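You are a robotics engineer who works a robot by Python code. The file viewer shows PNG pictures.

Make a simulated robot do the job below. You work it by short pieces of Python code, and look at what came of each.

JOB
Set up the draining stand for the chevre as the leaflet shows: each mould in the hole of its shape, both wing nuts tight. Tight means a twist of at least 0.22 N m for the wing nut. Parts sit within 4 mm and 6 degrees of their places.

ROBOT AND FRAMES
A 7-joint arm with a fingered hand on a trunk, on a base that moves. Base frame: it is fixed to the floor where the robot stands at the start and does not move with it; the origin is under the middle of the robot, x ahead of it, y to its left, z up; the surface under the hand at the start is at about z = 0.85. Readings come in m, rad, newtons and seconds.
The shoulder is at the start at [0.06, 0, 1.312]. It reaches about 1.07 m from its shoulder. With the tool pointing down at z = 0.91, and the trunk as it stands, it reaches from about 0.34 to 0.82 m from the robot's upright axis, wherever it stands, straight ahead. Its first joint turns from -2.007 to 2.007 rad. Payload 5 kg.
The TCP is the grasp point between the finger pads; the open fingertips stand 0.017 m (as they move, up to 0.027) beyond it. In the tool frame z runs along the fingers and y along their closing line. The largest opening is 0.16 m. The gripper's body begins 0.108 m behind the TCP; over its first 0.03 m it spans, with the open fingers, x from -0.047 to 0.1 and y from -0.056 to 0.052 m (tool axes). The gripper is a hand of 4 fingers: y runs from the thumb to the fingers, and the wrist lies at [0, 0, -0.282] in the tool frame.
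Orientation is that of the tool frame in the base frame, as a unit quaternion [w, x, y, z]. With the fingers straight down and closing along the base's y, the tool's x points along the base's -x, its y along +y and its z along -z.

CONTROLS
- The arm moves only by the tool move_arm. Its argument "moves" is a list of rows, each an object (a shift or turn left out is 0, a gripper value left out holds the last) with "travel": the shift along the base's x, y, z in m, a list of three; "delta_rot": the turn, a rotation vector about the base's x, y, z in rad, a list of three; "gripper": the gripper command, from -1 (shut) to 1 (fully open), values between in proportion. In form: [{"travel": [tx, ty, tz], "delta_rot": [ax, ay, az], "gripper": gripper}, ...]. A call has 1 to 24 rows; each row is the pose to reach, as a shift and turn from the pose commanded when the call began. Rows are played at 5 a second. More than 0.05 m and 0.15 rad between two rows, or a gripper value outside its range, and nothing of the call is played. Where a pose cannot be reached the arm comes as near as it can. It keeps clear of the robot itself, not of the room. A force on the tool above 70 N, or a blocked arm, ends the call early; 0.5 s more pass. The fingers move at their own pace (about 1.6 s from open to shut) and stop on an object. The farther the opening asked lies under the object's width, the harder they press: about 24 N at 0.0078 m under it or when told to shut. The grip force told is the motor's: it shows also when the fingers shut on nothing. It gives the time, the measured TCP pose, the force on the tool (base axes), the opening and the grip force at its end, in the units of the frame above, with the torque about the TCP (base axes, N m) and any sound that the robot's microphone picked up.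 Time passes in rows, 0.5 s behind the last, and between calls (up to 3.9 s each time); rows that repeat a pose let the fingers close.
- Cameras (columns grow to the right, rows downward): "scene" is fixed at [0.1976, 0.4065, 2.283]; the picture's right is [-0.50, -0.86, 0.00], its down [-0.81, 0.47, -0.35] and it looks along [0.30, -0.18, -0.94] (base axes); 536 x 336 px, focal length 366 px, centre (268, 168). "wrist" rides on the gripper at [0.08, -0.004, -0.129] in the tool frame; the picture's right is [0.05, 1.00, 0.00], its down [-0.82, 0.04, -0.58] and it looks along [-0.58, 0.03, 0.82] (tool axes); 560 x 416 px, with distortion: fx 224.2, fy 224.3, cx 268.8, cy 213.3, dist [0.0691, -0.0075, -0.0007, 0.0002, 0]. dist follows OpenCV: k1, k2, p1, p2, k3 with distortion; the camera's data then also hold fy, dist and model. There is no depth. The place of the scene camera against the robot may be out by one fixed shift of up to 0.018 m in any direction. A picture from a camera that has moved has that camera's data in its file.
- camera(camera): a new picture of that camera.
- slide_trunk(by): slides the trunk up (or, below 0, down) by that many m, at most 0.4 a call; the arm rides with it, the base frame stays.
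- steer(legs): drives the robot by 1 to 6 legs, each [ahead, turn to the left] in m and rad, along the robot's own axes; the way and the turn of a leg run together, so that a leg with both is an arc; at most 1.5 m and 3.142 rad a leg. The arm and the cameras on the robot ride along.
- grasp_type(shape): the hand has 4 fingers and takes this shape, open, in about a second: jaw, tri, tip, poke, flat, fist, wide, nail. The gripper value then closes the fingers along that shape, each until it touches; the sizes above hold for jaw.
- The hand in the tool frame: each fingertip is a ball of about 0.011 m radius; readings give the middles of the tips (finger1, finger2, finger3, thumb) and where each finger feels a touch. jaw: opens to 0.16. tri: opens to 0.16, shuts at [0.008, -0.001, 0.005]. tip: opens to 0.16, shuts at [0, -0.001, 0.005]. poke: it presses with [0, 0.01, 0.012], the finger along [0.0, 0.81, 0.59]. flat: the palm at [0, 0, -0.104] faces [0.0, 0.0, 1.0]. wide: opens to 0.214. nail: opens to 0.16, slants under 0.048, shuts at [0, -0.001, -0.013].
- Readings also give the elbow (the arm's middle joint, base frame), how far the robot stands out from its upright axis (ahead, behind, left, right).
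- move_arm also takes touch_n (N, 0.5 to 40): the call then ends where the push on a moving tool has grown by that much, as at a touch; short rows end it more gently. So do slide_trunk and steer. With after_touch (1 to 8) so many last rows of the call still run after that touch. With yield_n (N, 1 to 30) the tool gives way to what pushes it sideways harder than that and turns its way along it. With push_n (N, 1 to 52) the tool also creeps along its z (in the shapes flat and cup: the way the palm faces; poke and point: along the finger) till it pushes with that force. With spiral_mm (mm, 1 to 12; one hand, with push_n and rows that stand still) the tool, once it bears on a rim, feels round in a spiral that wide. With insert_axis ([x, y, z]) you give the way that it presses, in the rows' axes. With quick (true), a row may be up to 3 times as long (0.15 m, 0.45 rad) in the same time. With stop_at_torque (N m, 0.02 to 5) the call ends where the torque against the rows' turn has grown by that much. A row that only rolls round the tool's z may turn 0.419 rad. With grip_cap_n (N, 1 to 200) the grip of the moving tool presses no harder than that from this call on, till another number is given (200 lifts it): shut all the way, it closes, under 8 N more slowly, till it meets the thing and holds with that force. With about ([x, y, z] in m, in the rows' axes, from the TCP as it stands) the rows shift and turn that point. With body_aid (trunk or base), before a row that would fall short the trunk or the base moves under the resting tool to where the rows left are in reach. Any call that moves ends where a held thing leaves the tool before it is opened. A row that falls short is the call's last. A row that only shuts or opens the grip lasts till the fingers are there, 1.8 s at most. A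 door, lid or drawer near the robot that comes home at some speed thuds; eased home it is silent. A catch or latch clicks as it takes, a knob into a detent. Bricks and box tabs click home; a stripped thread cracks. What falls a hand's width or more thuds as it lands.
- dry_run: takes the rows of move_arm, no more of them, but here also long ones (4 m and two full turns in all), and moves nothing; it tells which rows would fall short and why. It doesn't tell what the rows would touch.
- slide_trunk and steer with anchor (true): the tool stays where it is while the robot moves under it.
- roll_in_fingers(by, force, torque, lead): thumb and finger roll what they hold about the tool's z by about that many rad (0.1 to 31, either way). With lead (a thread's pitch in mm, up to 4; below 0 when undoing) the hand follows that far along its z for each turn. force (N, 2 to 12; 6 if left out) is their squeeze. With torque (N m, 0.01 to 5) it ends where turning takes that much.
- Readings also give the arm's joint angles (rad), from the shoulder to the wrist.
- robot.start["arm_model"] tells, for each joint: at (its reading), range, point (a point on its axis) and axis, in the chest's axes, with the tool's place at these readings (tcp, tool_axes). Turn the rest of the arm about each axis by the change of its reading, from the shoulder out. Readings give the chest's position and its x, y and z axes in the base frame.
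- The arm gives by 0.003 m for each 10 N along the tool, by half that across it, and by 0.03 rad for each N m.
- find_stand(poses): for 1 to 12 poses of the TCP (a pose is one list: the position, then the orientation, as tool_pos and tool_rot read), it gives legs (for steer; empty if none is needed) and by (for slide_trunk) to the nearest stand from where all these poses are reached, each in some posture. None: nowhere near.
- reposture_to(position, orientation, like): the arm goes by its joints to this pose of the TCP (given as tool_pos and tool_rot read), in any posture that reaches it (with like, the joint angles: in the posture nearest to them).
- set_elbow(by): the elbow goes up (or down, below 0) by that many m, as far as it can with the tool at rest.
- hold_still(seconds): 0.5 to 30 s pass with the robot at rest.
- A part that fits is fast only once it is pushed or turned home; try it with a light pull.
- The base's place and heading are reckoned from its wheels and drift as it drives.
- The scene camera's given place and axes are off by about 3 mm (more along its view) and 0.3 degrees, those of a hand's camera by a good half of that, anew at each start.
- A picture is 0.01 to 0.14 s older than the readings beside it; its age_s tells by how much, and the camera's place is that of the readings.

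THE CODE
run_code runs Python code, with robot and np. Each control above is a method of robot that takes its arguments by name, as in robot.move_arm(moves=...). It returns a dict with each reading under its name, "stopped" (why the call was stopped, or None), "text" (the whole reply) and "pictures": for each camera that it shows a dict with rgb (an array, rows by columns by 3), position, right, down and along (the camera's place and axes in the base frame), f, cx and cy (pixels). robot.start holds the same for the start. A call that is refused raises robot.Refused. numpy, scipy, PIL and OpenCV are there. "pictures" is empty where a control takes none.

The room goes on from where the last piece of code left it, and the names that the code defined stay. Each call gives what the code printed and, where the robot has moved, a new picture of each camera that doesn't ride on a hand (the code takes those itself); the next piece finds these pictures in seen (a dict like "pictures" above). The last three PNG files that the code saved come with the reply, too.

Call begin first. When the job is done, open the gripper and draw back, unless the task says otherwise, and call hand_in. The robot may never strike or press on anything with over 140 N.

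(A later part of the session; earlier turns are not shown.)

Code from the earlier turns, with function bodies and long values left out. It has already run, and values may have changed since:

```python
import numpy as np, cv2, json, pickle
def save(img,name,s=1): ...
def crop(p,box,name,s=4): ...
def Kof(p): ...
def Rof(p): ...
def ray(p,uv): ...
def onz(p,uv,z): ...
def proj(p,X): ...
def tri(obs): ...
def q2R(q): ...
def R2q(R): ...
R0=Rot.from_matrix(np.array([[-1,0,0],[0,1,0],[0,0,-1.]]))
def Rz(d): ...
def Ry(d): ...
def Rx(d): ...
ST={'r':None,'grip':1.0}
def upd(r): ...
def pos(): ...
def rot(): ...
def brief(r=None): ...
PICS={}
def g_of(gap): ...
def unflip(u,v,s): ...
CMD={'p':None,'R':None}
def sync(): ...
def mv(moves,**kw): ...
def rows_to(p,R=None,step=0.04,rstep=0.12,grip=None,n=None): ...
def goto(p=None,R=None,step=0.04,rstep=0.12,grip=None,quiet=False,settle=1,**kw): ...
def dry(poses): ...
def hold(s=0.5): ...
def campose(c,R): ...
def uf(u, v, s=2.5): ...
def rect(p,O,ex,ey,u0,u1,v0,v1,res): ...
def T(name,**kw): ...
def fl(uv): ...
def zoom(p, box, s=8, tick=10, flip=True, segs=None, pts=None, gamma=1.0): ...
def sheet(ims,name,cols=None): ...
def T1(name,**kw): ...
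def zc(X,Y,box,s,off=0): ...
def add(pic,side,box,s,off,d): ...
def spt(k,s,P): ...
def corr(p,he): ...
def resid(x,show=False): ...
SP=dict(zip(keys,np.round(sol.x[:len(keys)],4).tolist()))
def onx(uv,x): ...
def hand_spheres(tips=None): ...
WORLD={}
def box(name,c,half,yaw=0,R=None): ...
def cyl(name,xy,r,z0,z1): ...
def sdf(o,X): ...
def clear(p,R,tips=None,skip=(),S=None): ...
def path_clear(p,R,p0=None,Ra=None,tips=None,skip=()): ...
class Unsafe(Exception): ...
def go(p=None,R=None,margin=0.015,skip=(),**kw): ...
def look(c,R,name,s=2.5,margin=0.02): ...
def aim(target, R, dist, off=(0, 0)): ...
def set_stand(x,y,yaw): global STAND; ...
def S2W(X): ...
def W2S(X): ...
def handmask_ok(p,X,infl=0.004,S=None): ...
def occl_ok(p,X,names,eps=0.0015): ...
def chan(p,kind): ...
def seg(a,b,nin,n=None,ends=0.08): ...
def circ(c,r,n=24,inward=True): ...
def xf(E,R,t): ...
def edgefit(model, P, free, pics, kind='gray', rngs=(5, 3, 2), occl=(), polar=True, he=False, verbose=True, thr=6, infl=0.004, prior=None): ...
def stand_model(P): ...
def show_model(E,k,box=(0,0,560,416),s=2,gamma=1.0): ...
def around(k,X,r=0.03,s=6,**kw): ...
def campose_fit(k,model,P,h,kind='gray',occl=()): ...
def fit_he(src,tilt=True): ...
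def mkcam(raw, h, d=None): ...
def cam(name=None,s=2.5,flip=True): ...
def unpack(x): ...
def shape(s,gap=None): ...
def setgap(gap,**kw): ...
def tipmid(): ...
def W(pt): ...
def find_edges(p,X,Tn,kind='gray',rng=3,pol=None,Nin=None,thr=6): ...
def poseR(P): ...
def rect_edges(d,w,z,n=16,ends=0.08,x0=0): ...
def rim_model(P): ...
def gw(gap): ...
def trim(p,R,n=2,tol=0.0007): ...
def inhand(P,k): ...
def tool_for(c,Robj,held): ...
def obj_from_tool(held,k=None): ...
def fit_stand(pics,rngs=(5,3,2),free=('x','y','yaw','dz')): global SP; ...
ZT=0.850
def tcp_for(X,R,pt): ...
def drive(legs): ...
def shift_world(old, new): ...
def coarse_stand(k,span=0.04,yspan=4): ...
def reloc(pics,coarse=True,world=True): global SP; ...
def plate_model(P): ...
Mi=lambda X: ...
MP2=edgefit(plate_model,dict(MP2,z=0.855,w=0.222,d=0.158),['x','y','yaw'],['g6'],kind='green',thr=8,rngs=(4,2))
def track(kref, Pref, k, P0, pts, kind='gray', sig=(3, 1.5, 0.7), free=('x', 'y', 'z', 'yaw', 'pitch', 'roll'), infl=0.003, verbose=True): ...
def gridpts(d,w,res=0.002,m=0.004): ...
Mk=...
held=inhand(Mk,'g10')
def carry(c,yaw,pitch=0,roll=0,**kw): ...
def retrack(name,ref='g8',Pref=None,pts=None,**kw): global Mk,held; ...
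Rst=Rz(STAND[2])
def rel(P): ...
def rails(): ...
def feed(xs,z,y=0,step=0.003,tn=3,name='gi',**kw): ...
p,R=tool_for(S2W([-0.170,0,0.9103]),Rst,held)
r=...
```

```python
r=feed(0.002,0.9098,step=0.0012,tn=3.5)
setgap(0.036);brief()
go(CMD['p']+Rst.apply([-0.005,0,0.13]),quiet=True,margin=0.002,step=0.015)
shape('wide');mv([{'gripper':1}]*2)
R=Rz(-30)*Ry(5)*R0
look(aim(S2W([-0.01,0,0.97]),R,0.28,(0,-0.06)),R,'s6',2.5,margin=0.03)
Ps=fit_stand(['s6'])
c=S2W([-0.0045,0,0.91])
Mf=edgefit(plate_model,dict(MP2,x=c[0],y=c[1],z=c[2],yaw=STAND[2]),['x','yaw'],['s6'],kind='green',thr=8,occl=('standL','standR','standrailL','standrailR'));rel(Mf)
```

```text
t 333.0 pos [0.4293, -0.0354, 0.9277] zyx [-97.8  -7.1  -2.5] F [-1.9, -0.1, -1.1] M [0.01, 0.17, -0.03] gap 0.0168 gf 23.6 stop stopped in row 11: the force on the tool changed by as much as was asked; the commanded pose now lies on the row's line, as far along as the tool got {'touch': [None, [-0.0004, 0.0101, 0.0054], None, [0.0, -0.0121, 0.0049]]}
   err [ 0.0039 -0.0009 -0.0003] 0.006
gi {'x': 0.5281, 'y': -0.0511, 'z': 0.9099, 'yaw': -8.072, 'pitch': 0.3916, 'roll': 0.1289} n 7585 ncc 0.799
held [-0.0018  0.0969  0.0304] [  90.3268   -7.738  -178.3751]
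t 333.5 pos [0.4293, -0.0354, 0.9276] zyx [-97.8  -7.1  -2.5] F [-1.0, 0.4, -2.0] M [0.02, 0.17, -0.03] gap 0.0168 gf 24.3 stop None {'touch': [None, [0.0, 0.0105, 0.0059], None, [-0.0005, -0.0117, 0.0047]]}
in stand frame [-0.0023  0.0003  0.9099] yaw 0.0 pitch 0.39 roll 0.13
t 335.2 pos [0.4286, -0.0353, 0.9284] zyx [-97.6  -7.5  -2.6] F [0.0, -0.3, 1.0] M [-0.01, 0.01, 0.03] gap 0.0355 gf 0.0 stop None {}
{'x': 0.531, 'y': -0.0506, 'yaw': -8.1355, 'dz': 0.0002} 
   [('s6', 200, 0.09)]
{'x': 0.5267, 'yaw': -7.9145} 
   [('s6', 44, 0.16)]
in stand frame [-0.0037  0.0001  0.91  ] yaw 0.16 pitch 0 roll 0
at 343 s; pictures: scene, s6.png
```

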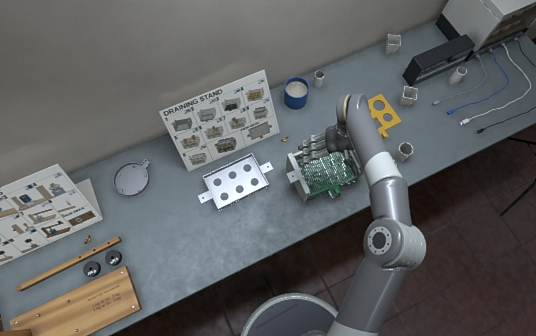

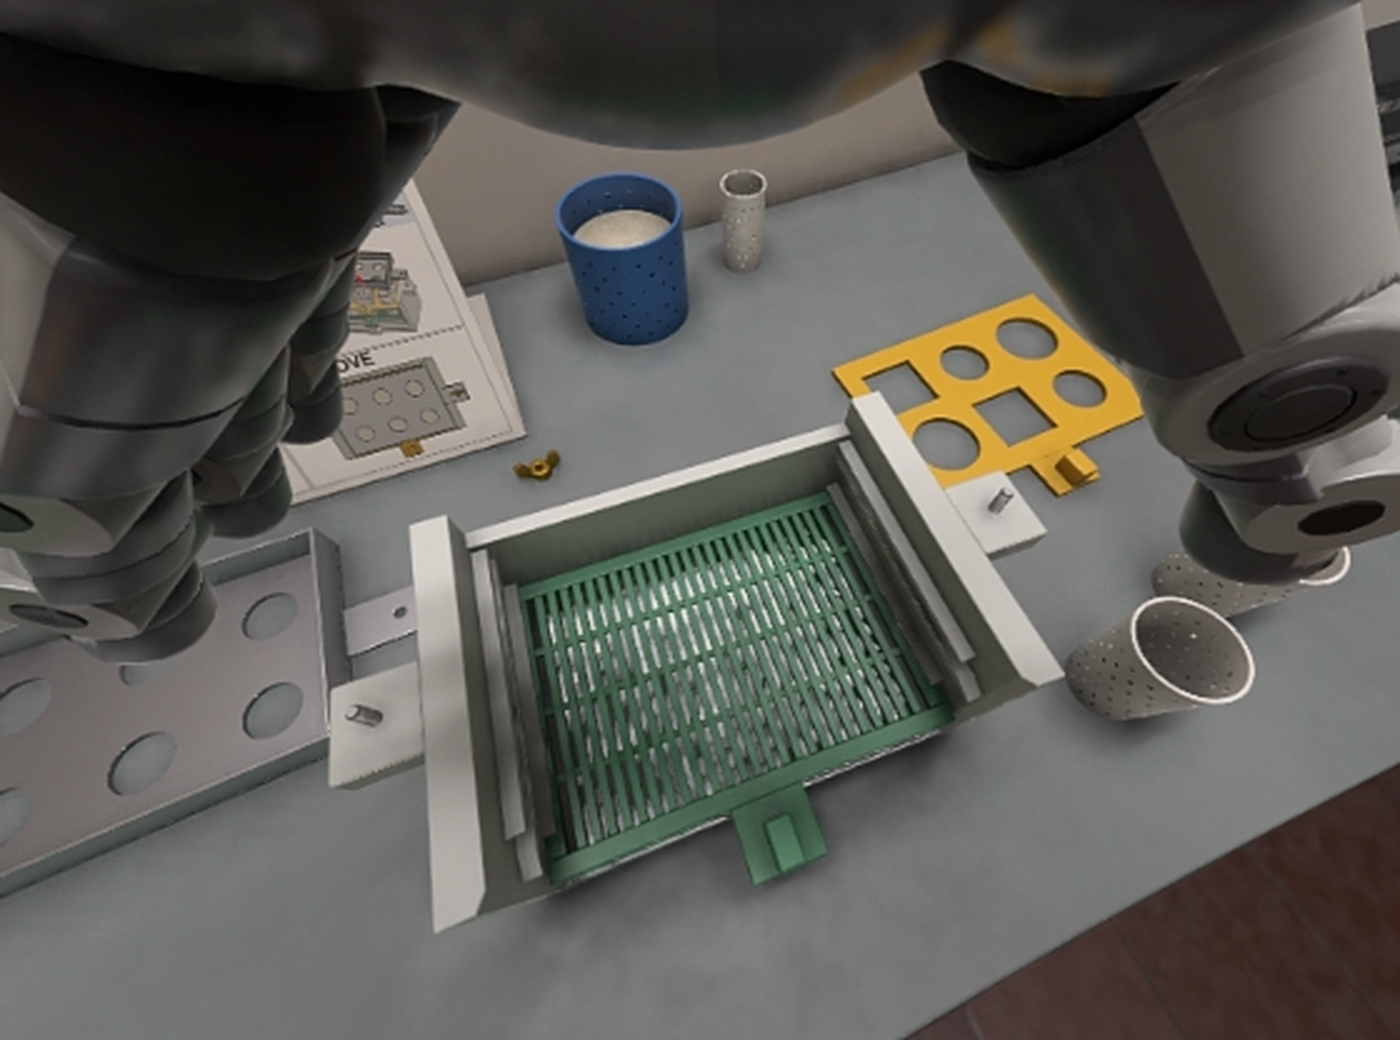

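```python
box('mat',S2W([-0.004,0,0.9075]),[0.08,0.111,0.0025],STAND[2]);box('math',S2W([-0.1,0,0.917]),[0.017,0.02,0.011],STAND[2])
go([0.45,0.3,1.18],Rz(-10)*R0,quiet=True)
R=Rz(15)*Ry(-20)*R0
look(aim([0.8,0.92,0.90],R,0.36,(0,-0.02)),R,'n0',2.5,margin=0.04)
go([0.40,0.38,1.20],R0)
drive([[0,-1.60],[0.655,0],[0,1.57]])
```

```text
t 349.0 pos [0.6384, 0.8694, 1.0287] zyx [ 15.7 -19.2   5.4] F [0.5, 0.4, -0.1] M [-0.03, 0.01, 0.01] gap 0.2133 gf 0.1 stop None {}
   err [ 0.0039  0.0014 -0.0012] 0.004
t 353.1 pos [0.3996, 0.3807, 1.2006] zyx [-0.   0.1  0.2] F [-0.1, 0.2, -0.5] M [0.01, -0.01, 0.01] gap 0.2133 gf 0.0 stop None {}
base [-0.1136, -0.243, -0.044] stop None tool [0.3568, -0.267, 1.1993] [0.532, 0.302, 0.345, 0.345]
at 365 s; pictures: scene, n0.png
```

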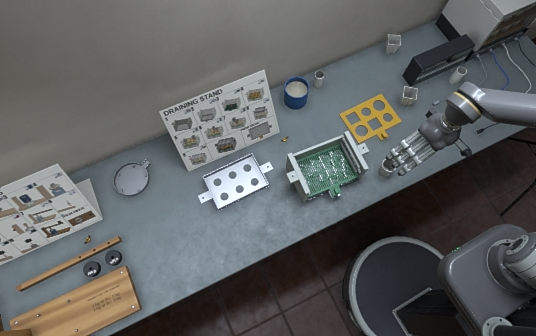

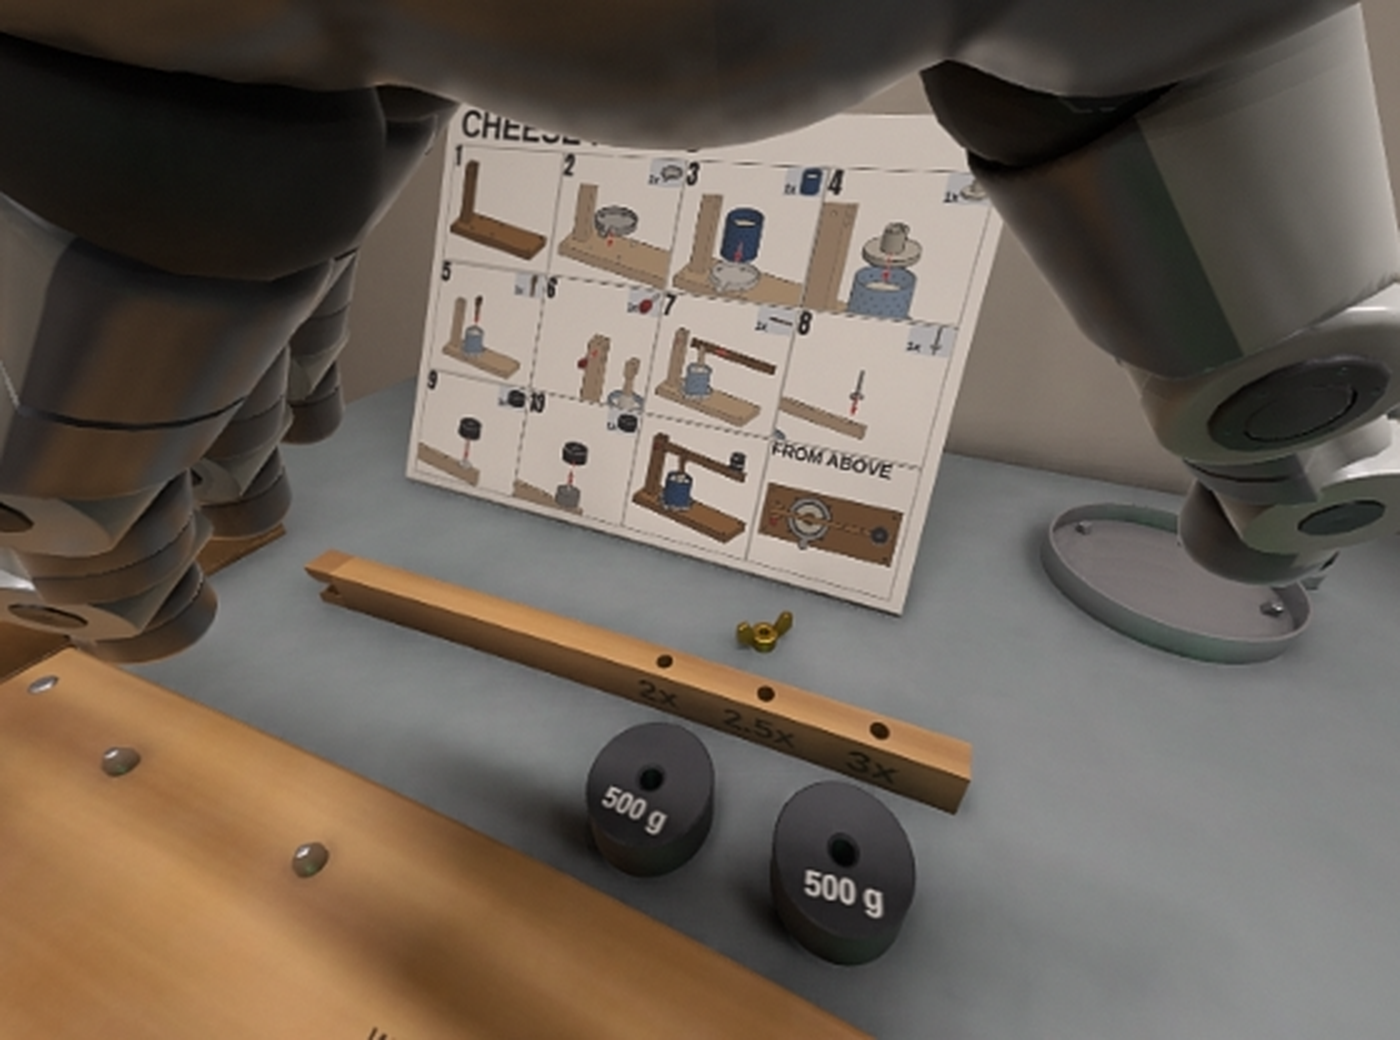

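```python
R=Rz(10)*Ry(5)*R0
look(aim(S2W([-0.01,0,0.97]),R,0.31,(0,-0.06)),R,'s7',0,margin=0.04)
R=Rz(-40)*Ry(5)*R0
look(aim(S2W([-0.01,0,0.97]),R,0.29,(0,-0.06)),R,'s8',0,margin=0.04)
reloc(['s7','s8'])
go([0.52,-0.36,1.12],Rz(0)*R0,quiet=True)
R=Rz(0)*Ry(8)*R0
look(aim([0.61,-0.36,0.856],R,0.29,(0,-0.06)),R,'y1',margin=0.03)
R=Rz(-88)*Ry(5)*R0
look(aim([0.61,-0.36,0.856],R,0.29,(0,-0.07)),R,'y2',margin=0.03)
```

```text
coarse [7960.025    0.002   -0.001   -1.   ]
{'x': 0.5322, 'y': -0.0524, 'yaw': -8.9195, 'dz': -0.0} 
   [('s7', 200, 0.71), ('s8', 200, 0.2)]
stand [ 0.5322 -0.0524 -8.9195] change [ 0.0019 -0.0006 -0.8456]
at 378 s; pictures: scene, y1.png, y2.png
```

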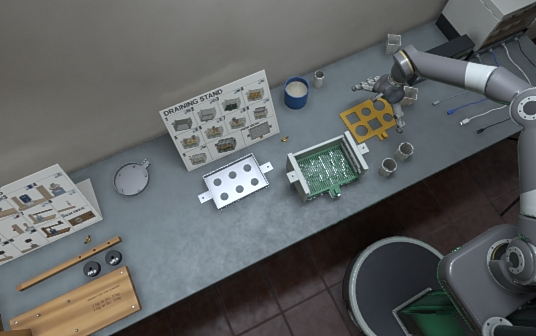

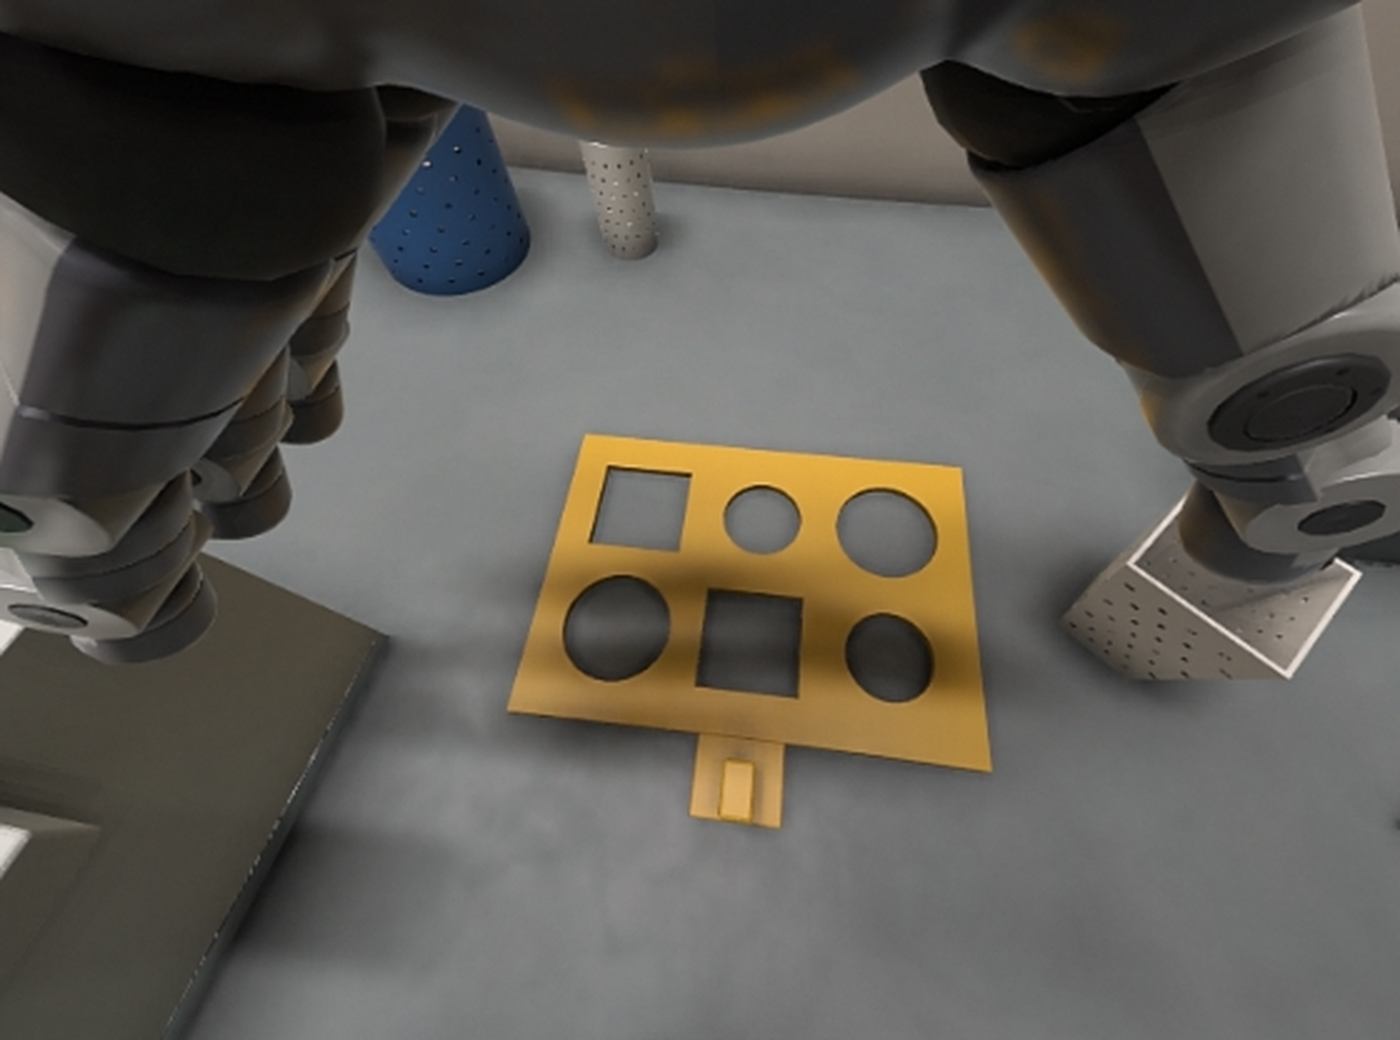

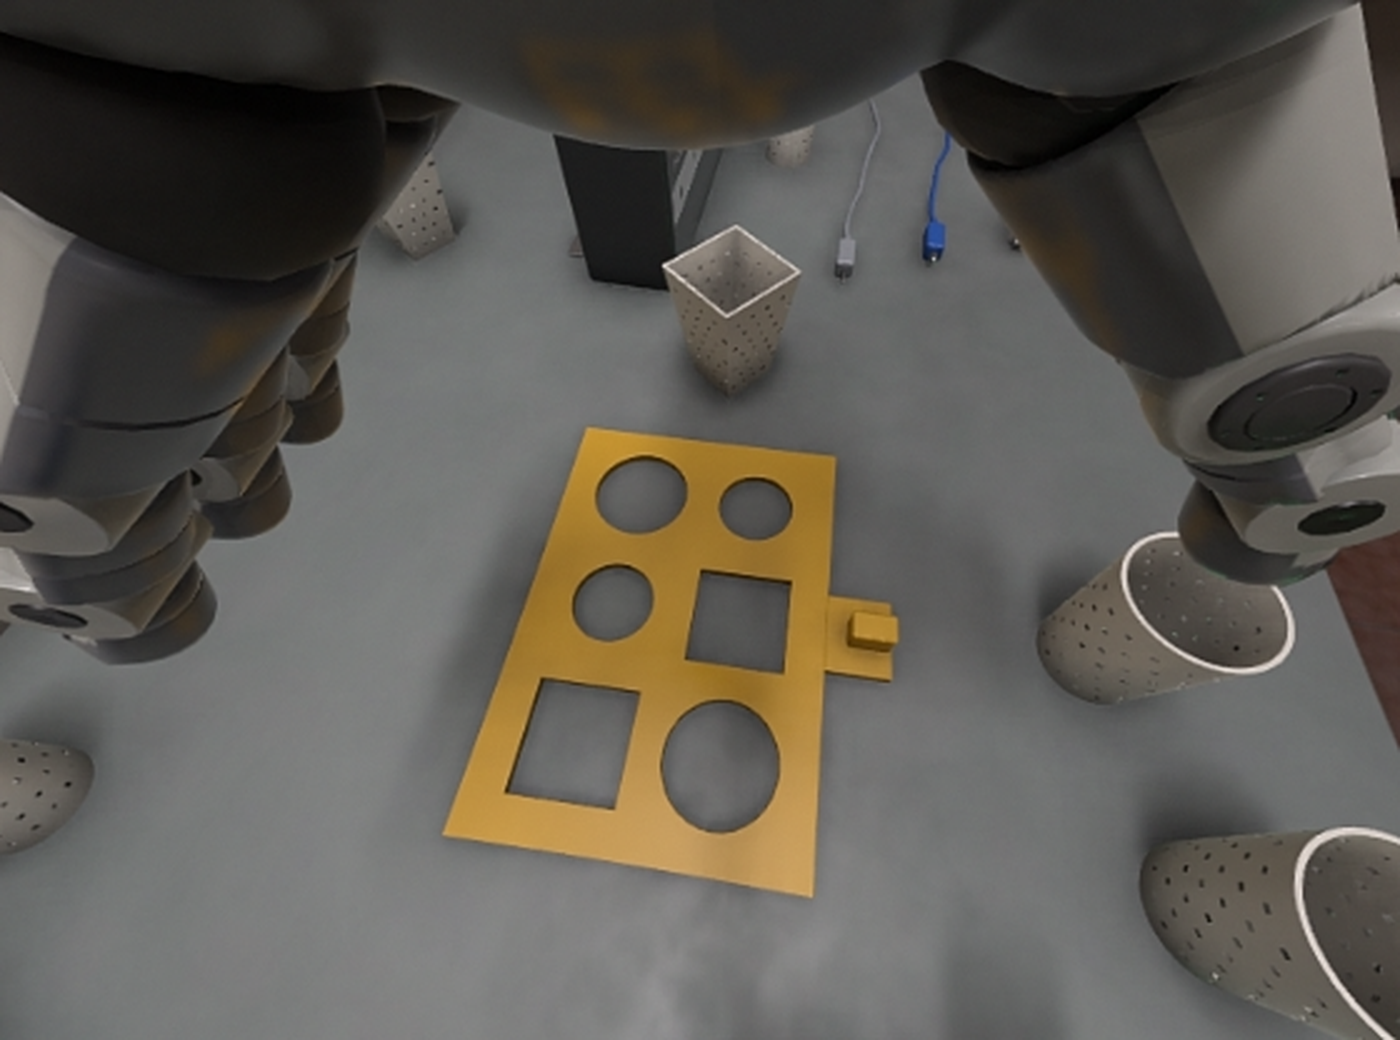

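```python
c1=T('FL',y1=(508,711),y2=(812,897));c2=T('BL',y1=(586,434),y2=(443,833));c3=T('BR',y1=(961,467),y2=(587,428));c4=T('FR',y1=(991,771),y2=(835,456))
c=(c1+c2+c3+c4)/4;d=(c2+c3-c1-c4)/2;yw=np.degrees(np.arctan2(d[1],d[0]))
Yi=lambda X:Rz(-yw).apply(X-c)
for n_,uv in dict(sqBL=(640,508),slimB=(762,519),bigBR=(887,532),bigFL=(616,627),sqF=(751,643),slimFR=(889,657)).items(): print(n_,Yi(onz(PICS['y1'],uf(*uv),0.855)))
def yellow_model(P):
    o=type('o',(),P)
    L=[seg([o.d/2,-o.w/2,0],[o.d/2,o.w/2,0],[-1,0,0],24),seg([-o.d/2,-o.w/2,0],[o.d/2,-o.w/2,0],[0,1,0],20),seg([-o.d/2,o.w/2,0],[o.d/2,o.w/2,0],[0,-1,0],20),
       seg([-o.d/2,-o.w/2,0],[-o.d/2,-0.022,0],[1,0,0],10),seg([-o.d/2,0.022,0],[-o.d/2,o.w/2,0],[1,0,0],10)]
    for (i,j,r) in((1,-1,o.rb),(-1,1,o.rb),(1,0,o.rs),(-1,-1,o.rs)): L.append(circ([o.h0+i*o.hx,j*o.hy,0],r,28,inward=False))
    for (i,j) in((1,1),(-1,0)):
        E=rect_edges(o.sq,o.sq,0,8,0.12);E[:,6:9]*=-1;E[:,:3]+=[o.h0+i*o.hx,j*o.hy,0];L.append(E)
    return xf(np.vstack(L),poseR(P),[o.x,o.y,o.z])
YP=dict(x=c[0],y=c[1],z=0.855,yaw=yw,d=0.159,w=0.223,h0=0,hx=0.034,hy=0.067,rb=0.027,rs=0.021,sq=0.05)
YP=edgefit(yellow_model,YP,['x','y','z','yaw','d','w','h0','hx','hy','rb','rs','sq'],['y1','y2'],kind='red',thr=8,rngs=(5,3,2))
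sheet([show_model(yellow_model(YP),'y1',s=4,box=(190,160,410,340)),show_model(yellow_model(YP),'y2',s=4,box=(165,160,370,370))],'z1.png')
for nm,(yw_,tl) in dict(s9=(-8,10),s10=(-95,10)).items():
    R=Rz(yw_)*Ry(tl)*R0
    if nm=='s9': go([0.52,-0.3,1.14],Rz(-40)*R0,quiet=True)
    look(aim(S2W([-0.01,0,0.97]),R,0.29,(0,-0.06)),R,nm,0,margin=0.04)
for k in('s7','s8','s9','s10'): fit_stand([k])
```

```text
FL [ 0.5638 -0.2599  0.8532] [[-0.1, 0.1], [-0.1, -0.1]]
BL [ 0.7222 -0.2701  0.8544] [[-0.2, 0.2], [-0.2, -0.3]]
BR [ 0.7078 -0.4913  0.8555] [[-0.1, 0.1], [-0.1, -0.1]]
FR [ 0.5505 -0.4801  0.8585] [[-0.4, 0.6], [-0.4, -0.4]]
sqBL [ 0.0322  0.0689 -0.0004]
slimB [ 0.0331 -0.0001 -0.0004]
bigBR [ 0.033  -0.0686 -0.0004]
bigFL [-0.0359  0.068  -0.0004]
sqF [-0.0361 -0.0007 -0.0004]
slimFR [-0.0347 -0.0684 -0.0004]
{'x': 0.636, 'y': -0.3756, 'z': 0.856, 'yaw': -3.5827, 'd': 0.1584, 'w': 0.2219, 'h0': -0.0004, 'hx': 0.0341, 'hy': 0.068, 'rb': 0.0272, 'rs': 0.0215, 'sq': 0.0502} 
   [('y1', 260, 0.28), ('y2', 260, 0.24)]
{'x': 0.5323, 'y': -0.0538, 'yaw': -8.8929, 'dz': 0.0002} 
   [('s7', 200, 0.07)]
{'x': 0.5317, 'y': -0.0521, 'yaw': -9.0786, 'dz': 0.0001} 
   [('s8', 200, 0.06)]
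{'x': 0.5323, 'y': -0.0532, 'yaw': -8.9032, 'dz': 0.0002} 
   [('s9', 200, 0.08)]
{'x': 0.5325, 'y': -0.0528, 'yaw': -9.0606, 'dz': -0.0004} 
   [('s10', 185, 0.1)]
at 387 s; pictures: scene, z1.png
```

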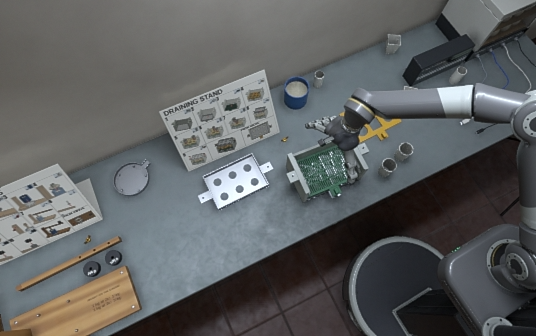

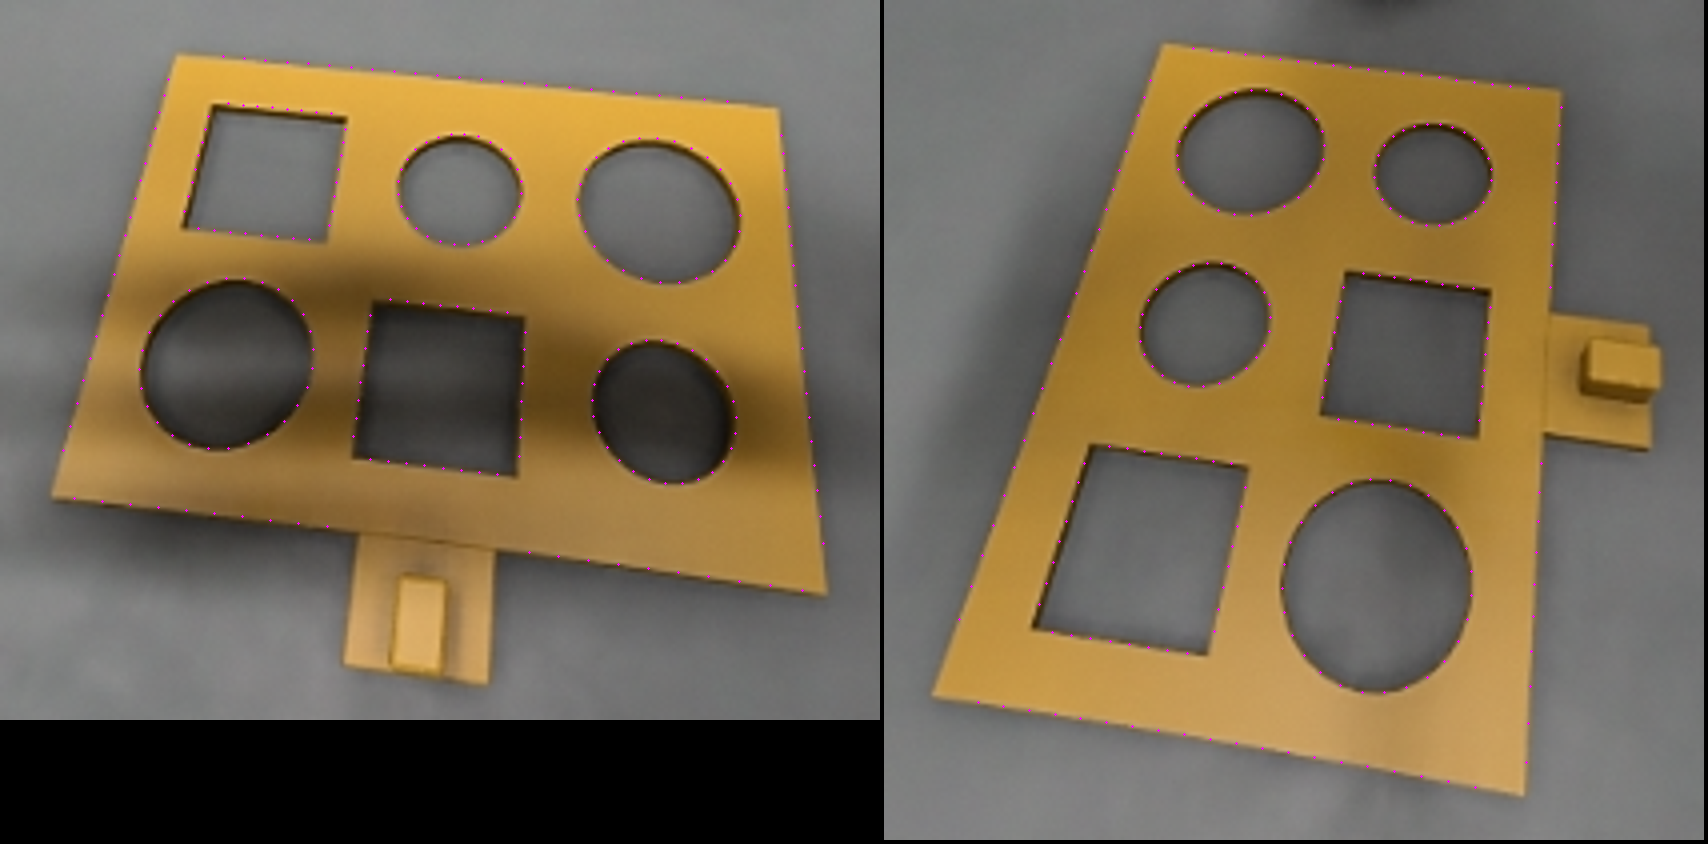

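```python
old=STAND.copy();new=np.array([0.5322,-0.0530,-8.98]);shift_world(old,new);SP.update(x=new[0],y=new[1],yaw=new[2]);set_stand(*new);Rst=Rz(STAND[2])
def round_model(P): return xf(circ([0,0,0],P['r'],36),poseR(dict(P,yaw=P.get('yaw',0))),[P['x'],P['y'],P['z']])
def sq_model(P): return xf(rect_edges(P['a'],P['a'],0,9,0.12),poseR(P),[P['x'],P['y'],P['z']])
MF={}
for n_ in('bigA','bigB'):
    xy=WORLD['m_'+n_][1];print(n_,xy)
    MF[n_]=edgefit(round_model,dict(x=xy[0],y=xy[1],z=0.931,r=0.026),['x','y','z','r'],['y2','s9','s8','s10'],kind='ridge',rngs=(8,4,2),occl=('standR','standearR'))
q=[T('sq',y2=a,y1=b) for a,b in[((727,316),(1129,565)),((801,272),(1288,677)),((736,226),(1361,572))]]
print(np.linalg.norm(q[0]-q[1]),np.linalg.norm(q[1]-q[2]))
c=(q[0]+q[2])/2;d=q[1]-q[0]
MF['sqA']=edgefit(sq_model,dict(x=c[0],y=c[1],z=c[2],a=0.05,yaw=np.degrees(np.arctan2(d[1],d[0]))),['x','y','z','a','yaw'],['y1','y2','s10'],kind='ridge',rngs=(4,2))
sheet([show_model(np.vstack([round_model(MF['bigA']),round_model(MF['bigB']),sq_model(MF['sqA'])]),k,s=3,box=b) for k,b in(('y2',(250,60,560,416)),('s10',(230,20,450,200)))],'z1.png')
yR=Rz(YP['yaw']);blk=np.array([YP['x'],YP['y'],0])+yR.apply([-0.101,0,0]);print(blk)
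```

```text
bigA [ 0.4057 -0.2743]
{'x': 0.4058, 'y': -0.2734, 'z': 0.9294, 'r': 0.0271} 
   [('y2', 15, 0.45), ('s9', 36, 0.76), ('s8', 31, 0.27), ('s10', 36, 0.1)]
bigB [ 0.4255 -0.3748]
{'x': 0.4263, 'y': -0.3734, 'z': 0.9309, 'r': 0.0271} 
   [('y2', 26, 0.19), ('s9', 14, 0.29), ('s8', 0, None), ('s10', 0, None)]
sq [ 0.6198 -0.5138  0.9313] [[-0.4, -0.6], [-0.7, 0.8]]
sq [ 0.5815 -0.5515  0.9319] [[-0.2, -0.4], [-0.6, 0.5]]
sq [ 0.6212 -0.5911  0.9309] [[-0.1, -0.2], [-0.3, 0.2]]
0.05377473613679991 0.05608566354615675
{'x': 0.6197, 'y': -0.5509, 'z': 0.9317, 'a': 0.0537, 'yaw': -134.5162} 
   [('y1', 22, 0.06), ('y2', 12, 1.11), ('s10', 0, None)]
[ 0.5352 -0.3693  0.    ]
at 387 s; pictures: z1.png
```

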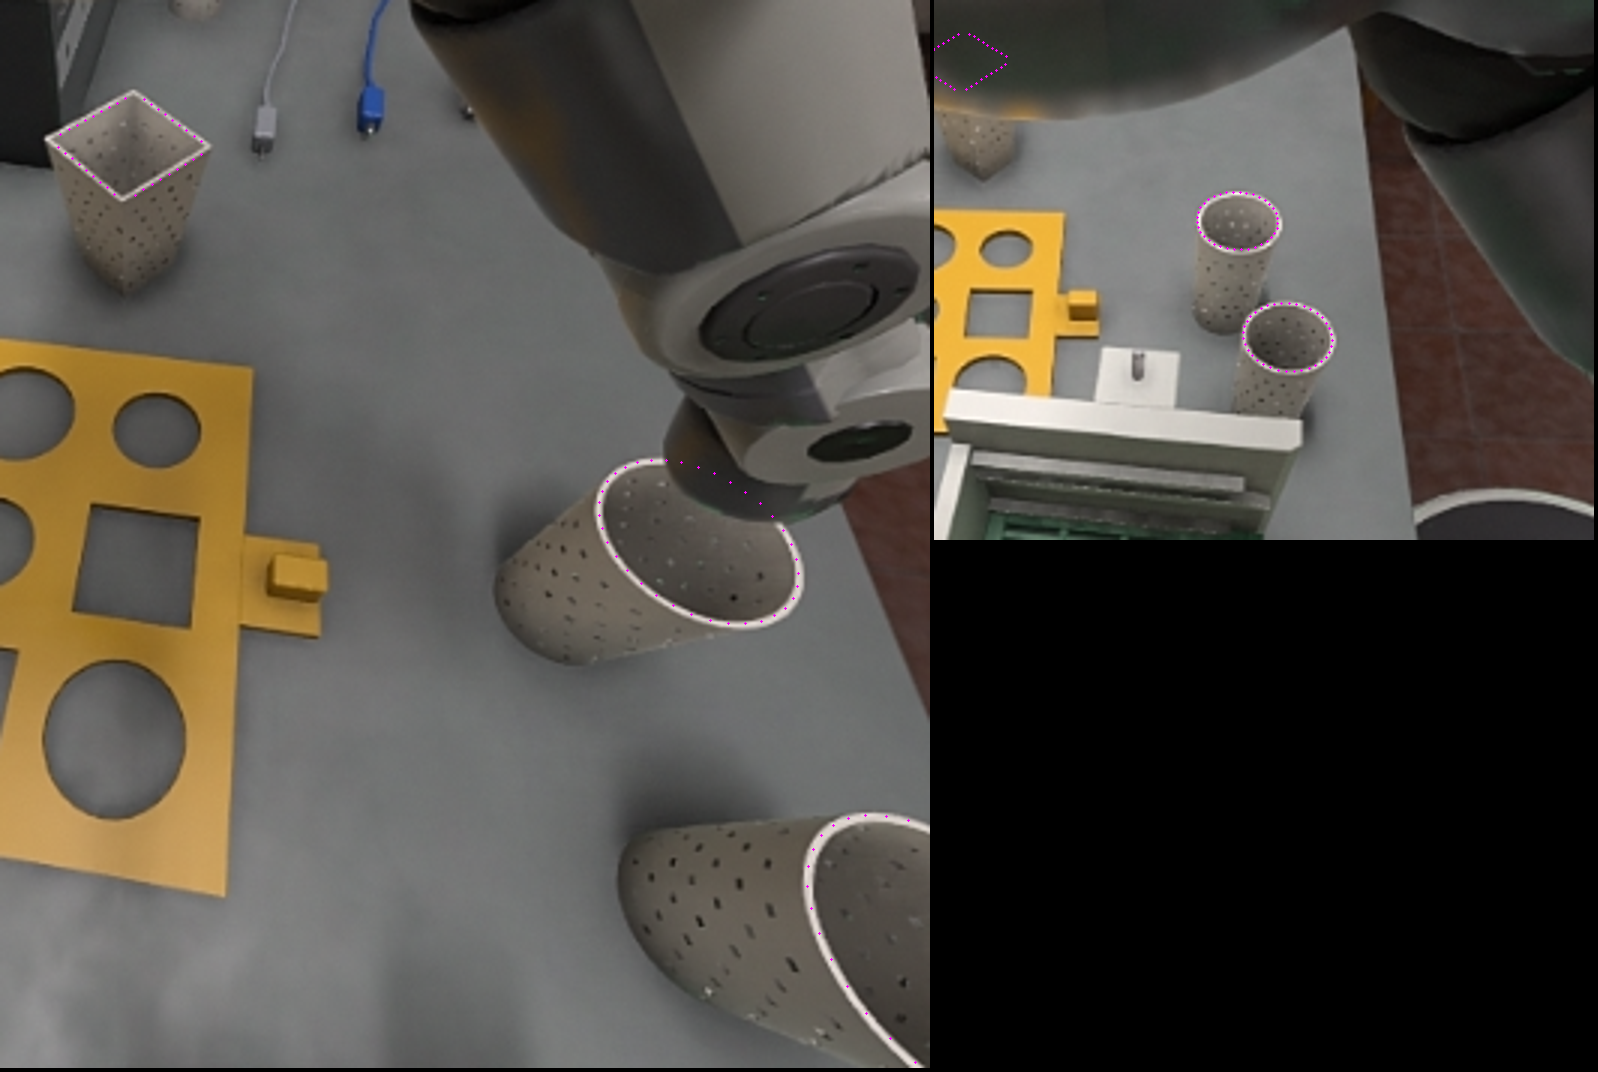

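```python
for n_ in('bigA','bigB'): cyl('m_'+n_,(MF[n_]['x'],MF[n_]['y']),0.0285,ZT,0.931)
box('m_sqA',[0.620,-0.551,0.8905],[0.028,0.028,0.0405],-134.5)
Rg=yR*R0
go([0.53,-0.33,1.12],Rz(-40)*R0,quiet=True)
go([blk[0],blk[1],1.05],Rg,quiet=True)
shape('tip',0.028)
a=tcp_for([blk[0],blk[1],0.885],Rg,[0,-0.0005,0.005])
print(sorted(clear(a-[0,0,0.018],Rg).items(),key=lambda x:x[1])[:5])
go(a,Rg,step=0.02,margin=0.008);print(trim(a,Rg))
b=a.copy();b[2]=0.862
r=goto(b,Rg,step=0.003,touch_n=2.5)
b[2]=pos()[2]+0.002;goto(b,Rg,quiet=True)
r=mv([{'gripper':g_of(0.010)}]*3);brief();print(r['fingertips'])
go(b+[0.036,0.004,0],Rg,step=0.004,margin=0.0,skip=('table',))
setgap(0.03);go(CMD['p']+[0,0,0.12],quiet=True,margin=0.002,step=0.02)
hold();cam('y3',2)
```

```text
[('table', 0.004100000000000013), ('standR', 0.04509144463378913), ('m_bigB', 0.04800063302952104), ('standF', 0.04904912045853706), ('standearR', 0.0547670480821541)]
t 398.1 pos [0.5353, -0.3686, 0.8917] zyx [-4.   0.2 -0.1] F [-0.6, -0.3, -0.7] M [-0.02, 0.01, -0.01] gap 0.0271 gf 0.1 stop None {}
[-0.0002 -0.      0.0004]
t 402.6 pos [0.5353, -0.3677, 0.8711] zyx [-3.4 -0.1  0.2] F [-0.7, -1.2, 1.7] M [-0.03, 0.02, 0.01] gap 0.0285 gf 0.1 stop stopped in row 9: the force on the tool changed by as much as was asked; the commanded pose now lies on the row's line, as far along as the tool got {'touch': [None, None, None, [0.0004, -0.021, 0.0138]]}
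   err [-0.0001 -0.0011 -0.0091] 0.005
t 405.3 pos [0.534, -0.3683, 0.8726] zyx [-3.6  0.2 -0.1] F [0.9, 0.7, 0.1] M [0.1, -0.04, 0.04] gap 0.0175 gf 22.7 stop None {'touch': [None, [-0.0019, 0.0162, 0.0179], None, [0.0022, -0.0183, 0.0145]]}
[[0.03, 0.1051, 0.0002], [0.0002, 0.019, 0.0061], [-0.0297, 0.1019, 0.0028], [-0.0004, -0.0215, 0.0041]]
t 407.8 pos [0.57, -0.3646, 0.8725] zyx [-3.6  0.2 -0.1] F [-0.8, 0.1, 2.7] M [0.12, 0.02, 0.04] gap 0.0175 gf 23.2 stop None {'touch': [None, [-0.0003, 0.0174, 0.0183], None, [0.0004, -0.0195, 0.0141]]}
at 411 s; pictures: scene, y3.png
```

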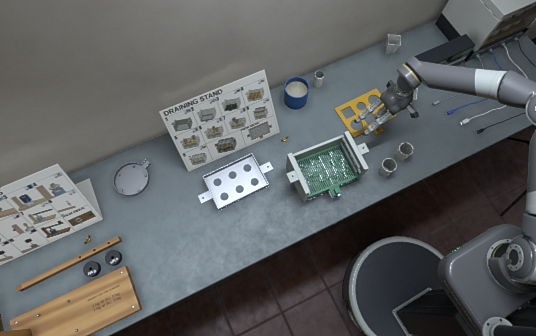

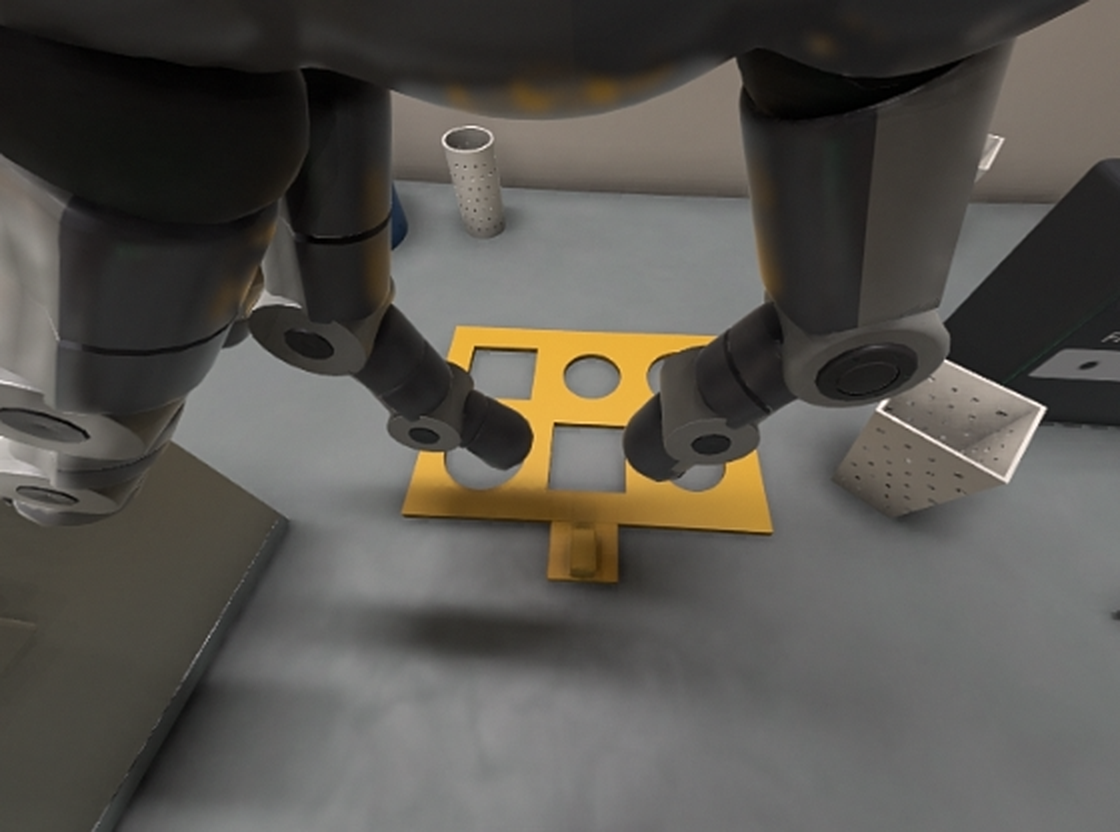

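```python
YP.update(z=0.855,d=0.159,w=0.2225,h0=0,pitch=0,roll=0)
Y3=edgefit(yellow_model,dict(YP,x=YP['x']+0.036,y=YP['y']+0.004),['x','y','yaw'],['y3'],kind='red',thr=8,rngs=(6,3,2))
go(CMD['p']+[0,0,0.05],quiet=True)
yR=Rz(Y3['yaw']);blk=np.array([Y3['x'],Y3['y'],0])+yR.apply([-0.101,0,0])
Rg=yR*Ry(-3.5)*Rz(-90)*R0
go([blk[0],blk[1],1.03],Rg,quiet=True);setgap(0.034)
a=tcp_for([blk[0],blk[1],0.885],Rg,[0,0.0005,0.005])
print(sorted(clear(a-[0,0,0.018],Rg).items(),key=lambda x:x[1])[:5])
go(a,Rg,step=0.02,margin=0.008);print(trim(a,Rg))
p=cam('y4',0)
Y4=edgefit(yellow_model,Y3,['x','y','yaw'],['y4'],kind='red',thr=8,rngs=(6,3,2))
yR=Rz(Y4['yaw']);blk=np.array([Y4['x'],Y4['y'],0])+yR.apply([-0.101,0,0]);print(blk,a)
sheet([zoom(p,(0,90,410,416),3,tick=0,pts=[W(t) for t in ST['r']['fingertips']]+[blk+yR.apply([sx*0.0105,sy*0.006,0.872]) for sx in(1,-1) for sy in(1,-1)])],'z1.png')
```

```text
{'x': 0.6703, 'y': -0.373, 'yaw': -3.5396} 
   [('y3', 146, 0.15)]
[('table', 0.005402934695781479), ('m_bigB', 0.03199903581118452), ('standearR', 0.052299559288449204), ('standR', 0.06661483220080626), ('studR', 0.07494432455671256)]
t 418.4 pos [0.5668, -0.3649, 0.8887] zyx [-93.5  -3.1  -0.5] F [-0.1, 0.8, -0.5] M [0.0, 0.0, 0.0] gap 0.0347 gf 0.0 stop None {}
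[-0.0003  0.0004  0.0007]
{'x': 0.6707, 'y': -0.373, 'yaw': -3.6456} 
   [('y4', 148, 0.43)]
[ 0.57   -0.3666  0.    ] [ 0.5686 -0.3667  0.89  ]
at 420 s; pictures: scene, z1.png
```

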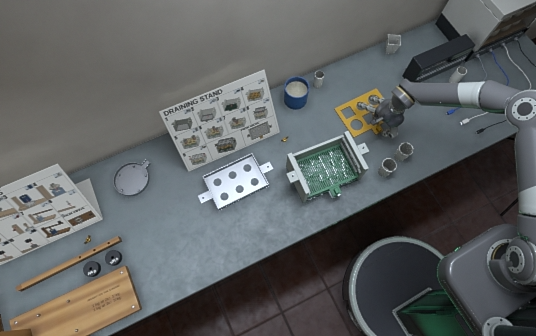

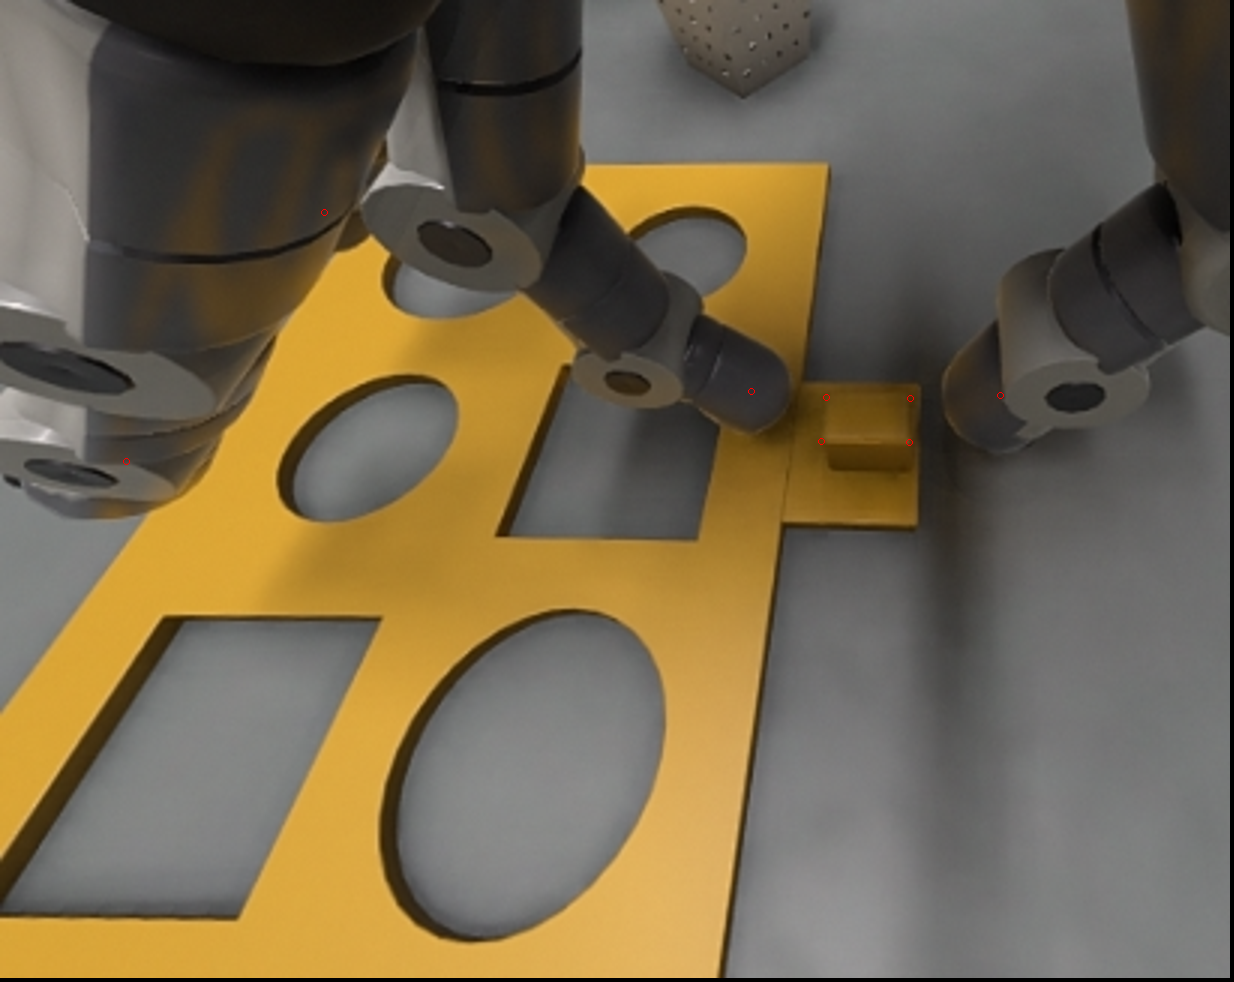

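```python
FREE6=['x','y','z','yaw','pitch','roll']
def ytrack(name,rngs=(5,3,2),guess=None,**kw):
    global held,Yk
    hold(0.5);cam(name,0)
    Yk=edgefit(yellow_model,dict(Yk,**(guess or obj_from_tool(held))),FREE6,[name],kind='red',thr=8,rngs=rngs,infl=0.003,**kw)
    held=inhand(Yk,name);print('held',held[0],held[1].as_euler('ZYX',degrees=True))
b=a.copy();b[2]=0.862
r=goto(b,Rg,step=0.003,touch_n=2.5)
b[2]=pos()[2]+0.0003
print(trim(b,Rg,1));brief()
r=mv([{'gripper':-1}]*3);brief();print(r['fingertips'])
Yk=dict(Y4);ytrack('y5',guess=Y4)
for i in range(3):
    goto(CMD['p']+[0,0,0.008],step=0.003,quiet=True)
    ytrack('y6',rngs=(8,5,3,2),guess=dict(Yk,z=Yk['z']+0.005,pitch=Yk['pitch']+1));brief()
    print('far edge z',Yk['z']-0.08*np.sin(np.radians(Yk['pitch'])))
sheet([show_model(yellow_model(Yk),'y6',s=2)],'z1.png')
```

```text
t 422.1 pos [0.571, -0.3683, 0.872] zyx [-93.6  -3.5  -0. ] F [0.1, -0.1, 1.9] M [0.02, -0.08, 0.0] gap 0.035 gf 0.0 stop stopped in row 8: the force on the tool changed by as much as was asked; the commanded pose now lies on the row's line, as far along as the tool got {'touch': [None, [-0.0023, 0.0261, 0.0175], None, None]}
   err [-0.0024  0.0016 -0.01  ] 0.004
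[-0.0008  0.0002 -0.0002]
t 423.1 pos [0.5694, -0.3669, 0.8725] zyx [-93.5  -3.5  -0. ] F [0.6, 0.9, 1.7] M [-0.06, -0.11, -0.02] gap 0.0349 gf 0.1 stop None {'touch': [None, [-0.0021, 0.0268, 0.0185], None, None]}
t 425.0 pos [0.5698, -0.3664, 0.8714] zyx [-93.5  -3.5  -0. ] F [0.5, -0.6, 1.5] M [0.0, -0.08, -0.01] gap 0.0202 gf 24.2 stop None {'touch': [None, [0.0002, 0.0118, 0.007], None, [0.0001, -0.0124, 0.0049]]}
[[0.0302, 0.1042, 0.0007], [-0.0001, 0.0178, 0.0055], [-0.0296, 0.1036, 0.0001], [0.0, -0.0199, 0.0028]]
{'x': 0.6705, 'y': -0.3732, 'z': 0.8559, 'yaw': -3.4878, 'pitch': 0.0789, 'roll': 0.0726} 
   [('y5', 112, 0.12)]
held [-0.0007  0.0997  0.0215] [ 90.0076  -3.5593 179.8852]
{'x': 0.6693, 'y': -0.3747, 'z': 0.8595, 'yaw': -3.5435, 'pitch': 2.4962, 'roll': -0.0082} 
   [('y6', 114, 0.1)]
held [-0.0009  0.0994  0.0248] [ 90.0709  -5.8145 179.8055]
t 427.0 pos [0.5689, -0.3678, 0.8785] zyx [-93.5  -3.3  -0. ] F [-0.7, 0.5, -0.9] M [0.02, 0.07, 0.0] gap 0.0203 gf 24.5 stop None {'touch': [None, [-0.0002, 0.0119, 0.0046], None, [-0.0001, -0.0097, 0.0042]]}
far edge z 0.8560221235849708
{'x': 0.669, 'y': -0.3735, 'z': 0.8643, 'yaw': -3.5301, 'pitch': 5.3823, 'roll': -0.0065} 
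   [('y6', 120, 0.13)]
held [-0.0005  0.0991  0.0305] [ 90.0668  -8.7007 179.8068]
t 428.3 pos [0.5685, -0.367, 0.889] zyx [-93.5  -3.3  -0. ] F [-0.9, 0.7, -0.6] M [0.01, 0.12, 0.02] gap 0.0197 gf 23.9 stop None {'touch': [None, [0.0004, 0.012, 0.0051], None, [0.0006, -0.0099, 0.0045]]}
far edge z 0.8568029126882407
{'x': 0.6693, 'y': -0.3727, 'z': 0.8714, 'yaw': -3.5242, 'pitch': 6.1073, 'roll': 0.4054} 
   [('y6', 122, 0.13)]
held [-0.0011  0.0981  0.0321] [  90.0633   -9.4257 -179.7813]
t 429.8 pos [0.5697, -0.3657, 0.8978] zyx [-93.5  -3.3  -0. ] F [0.0, -0.9, -0.7] M [0.0, 0.14, 0.0] gap 0.0191 gf 23.3 stop None {'touch': [None, [0.0002, 0.0129, 0.005], None, [0.0006, -0.0096, 0.0037]]}
far edge z 0.8629046224502506
at 430 s; pictures: scene, z1.png
```

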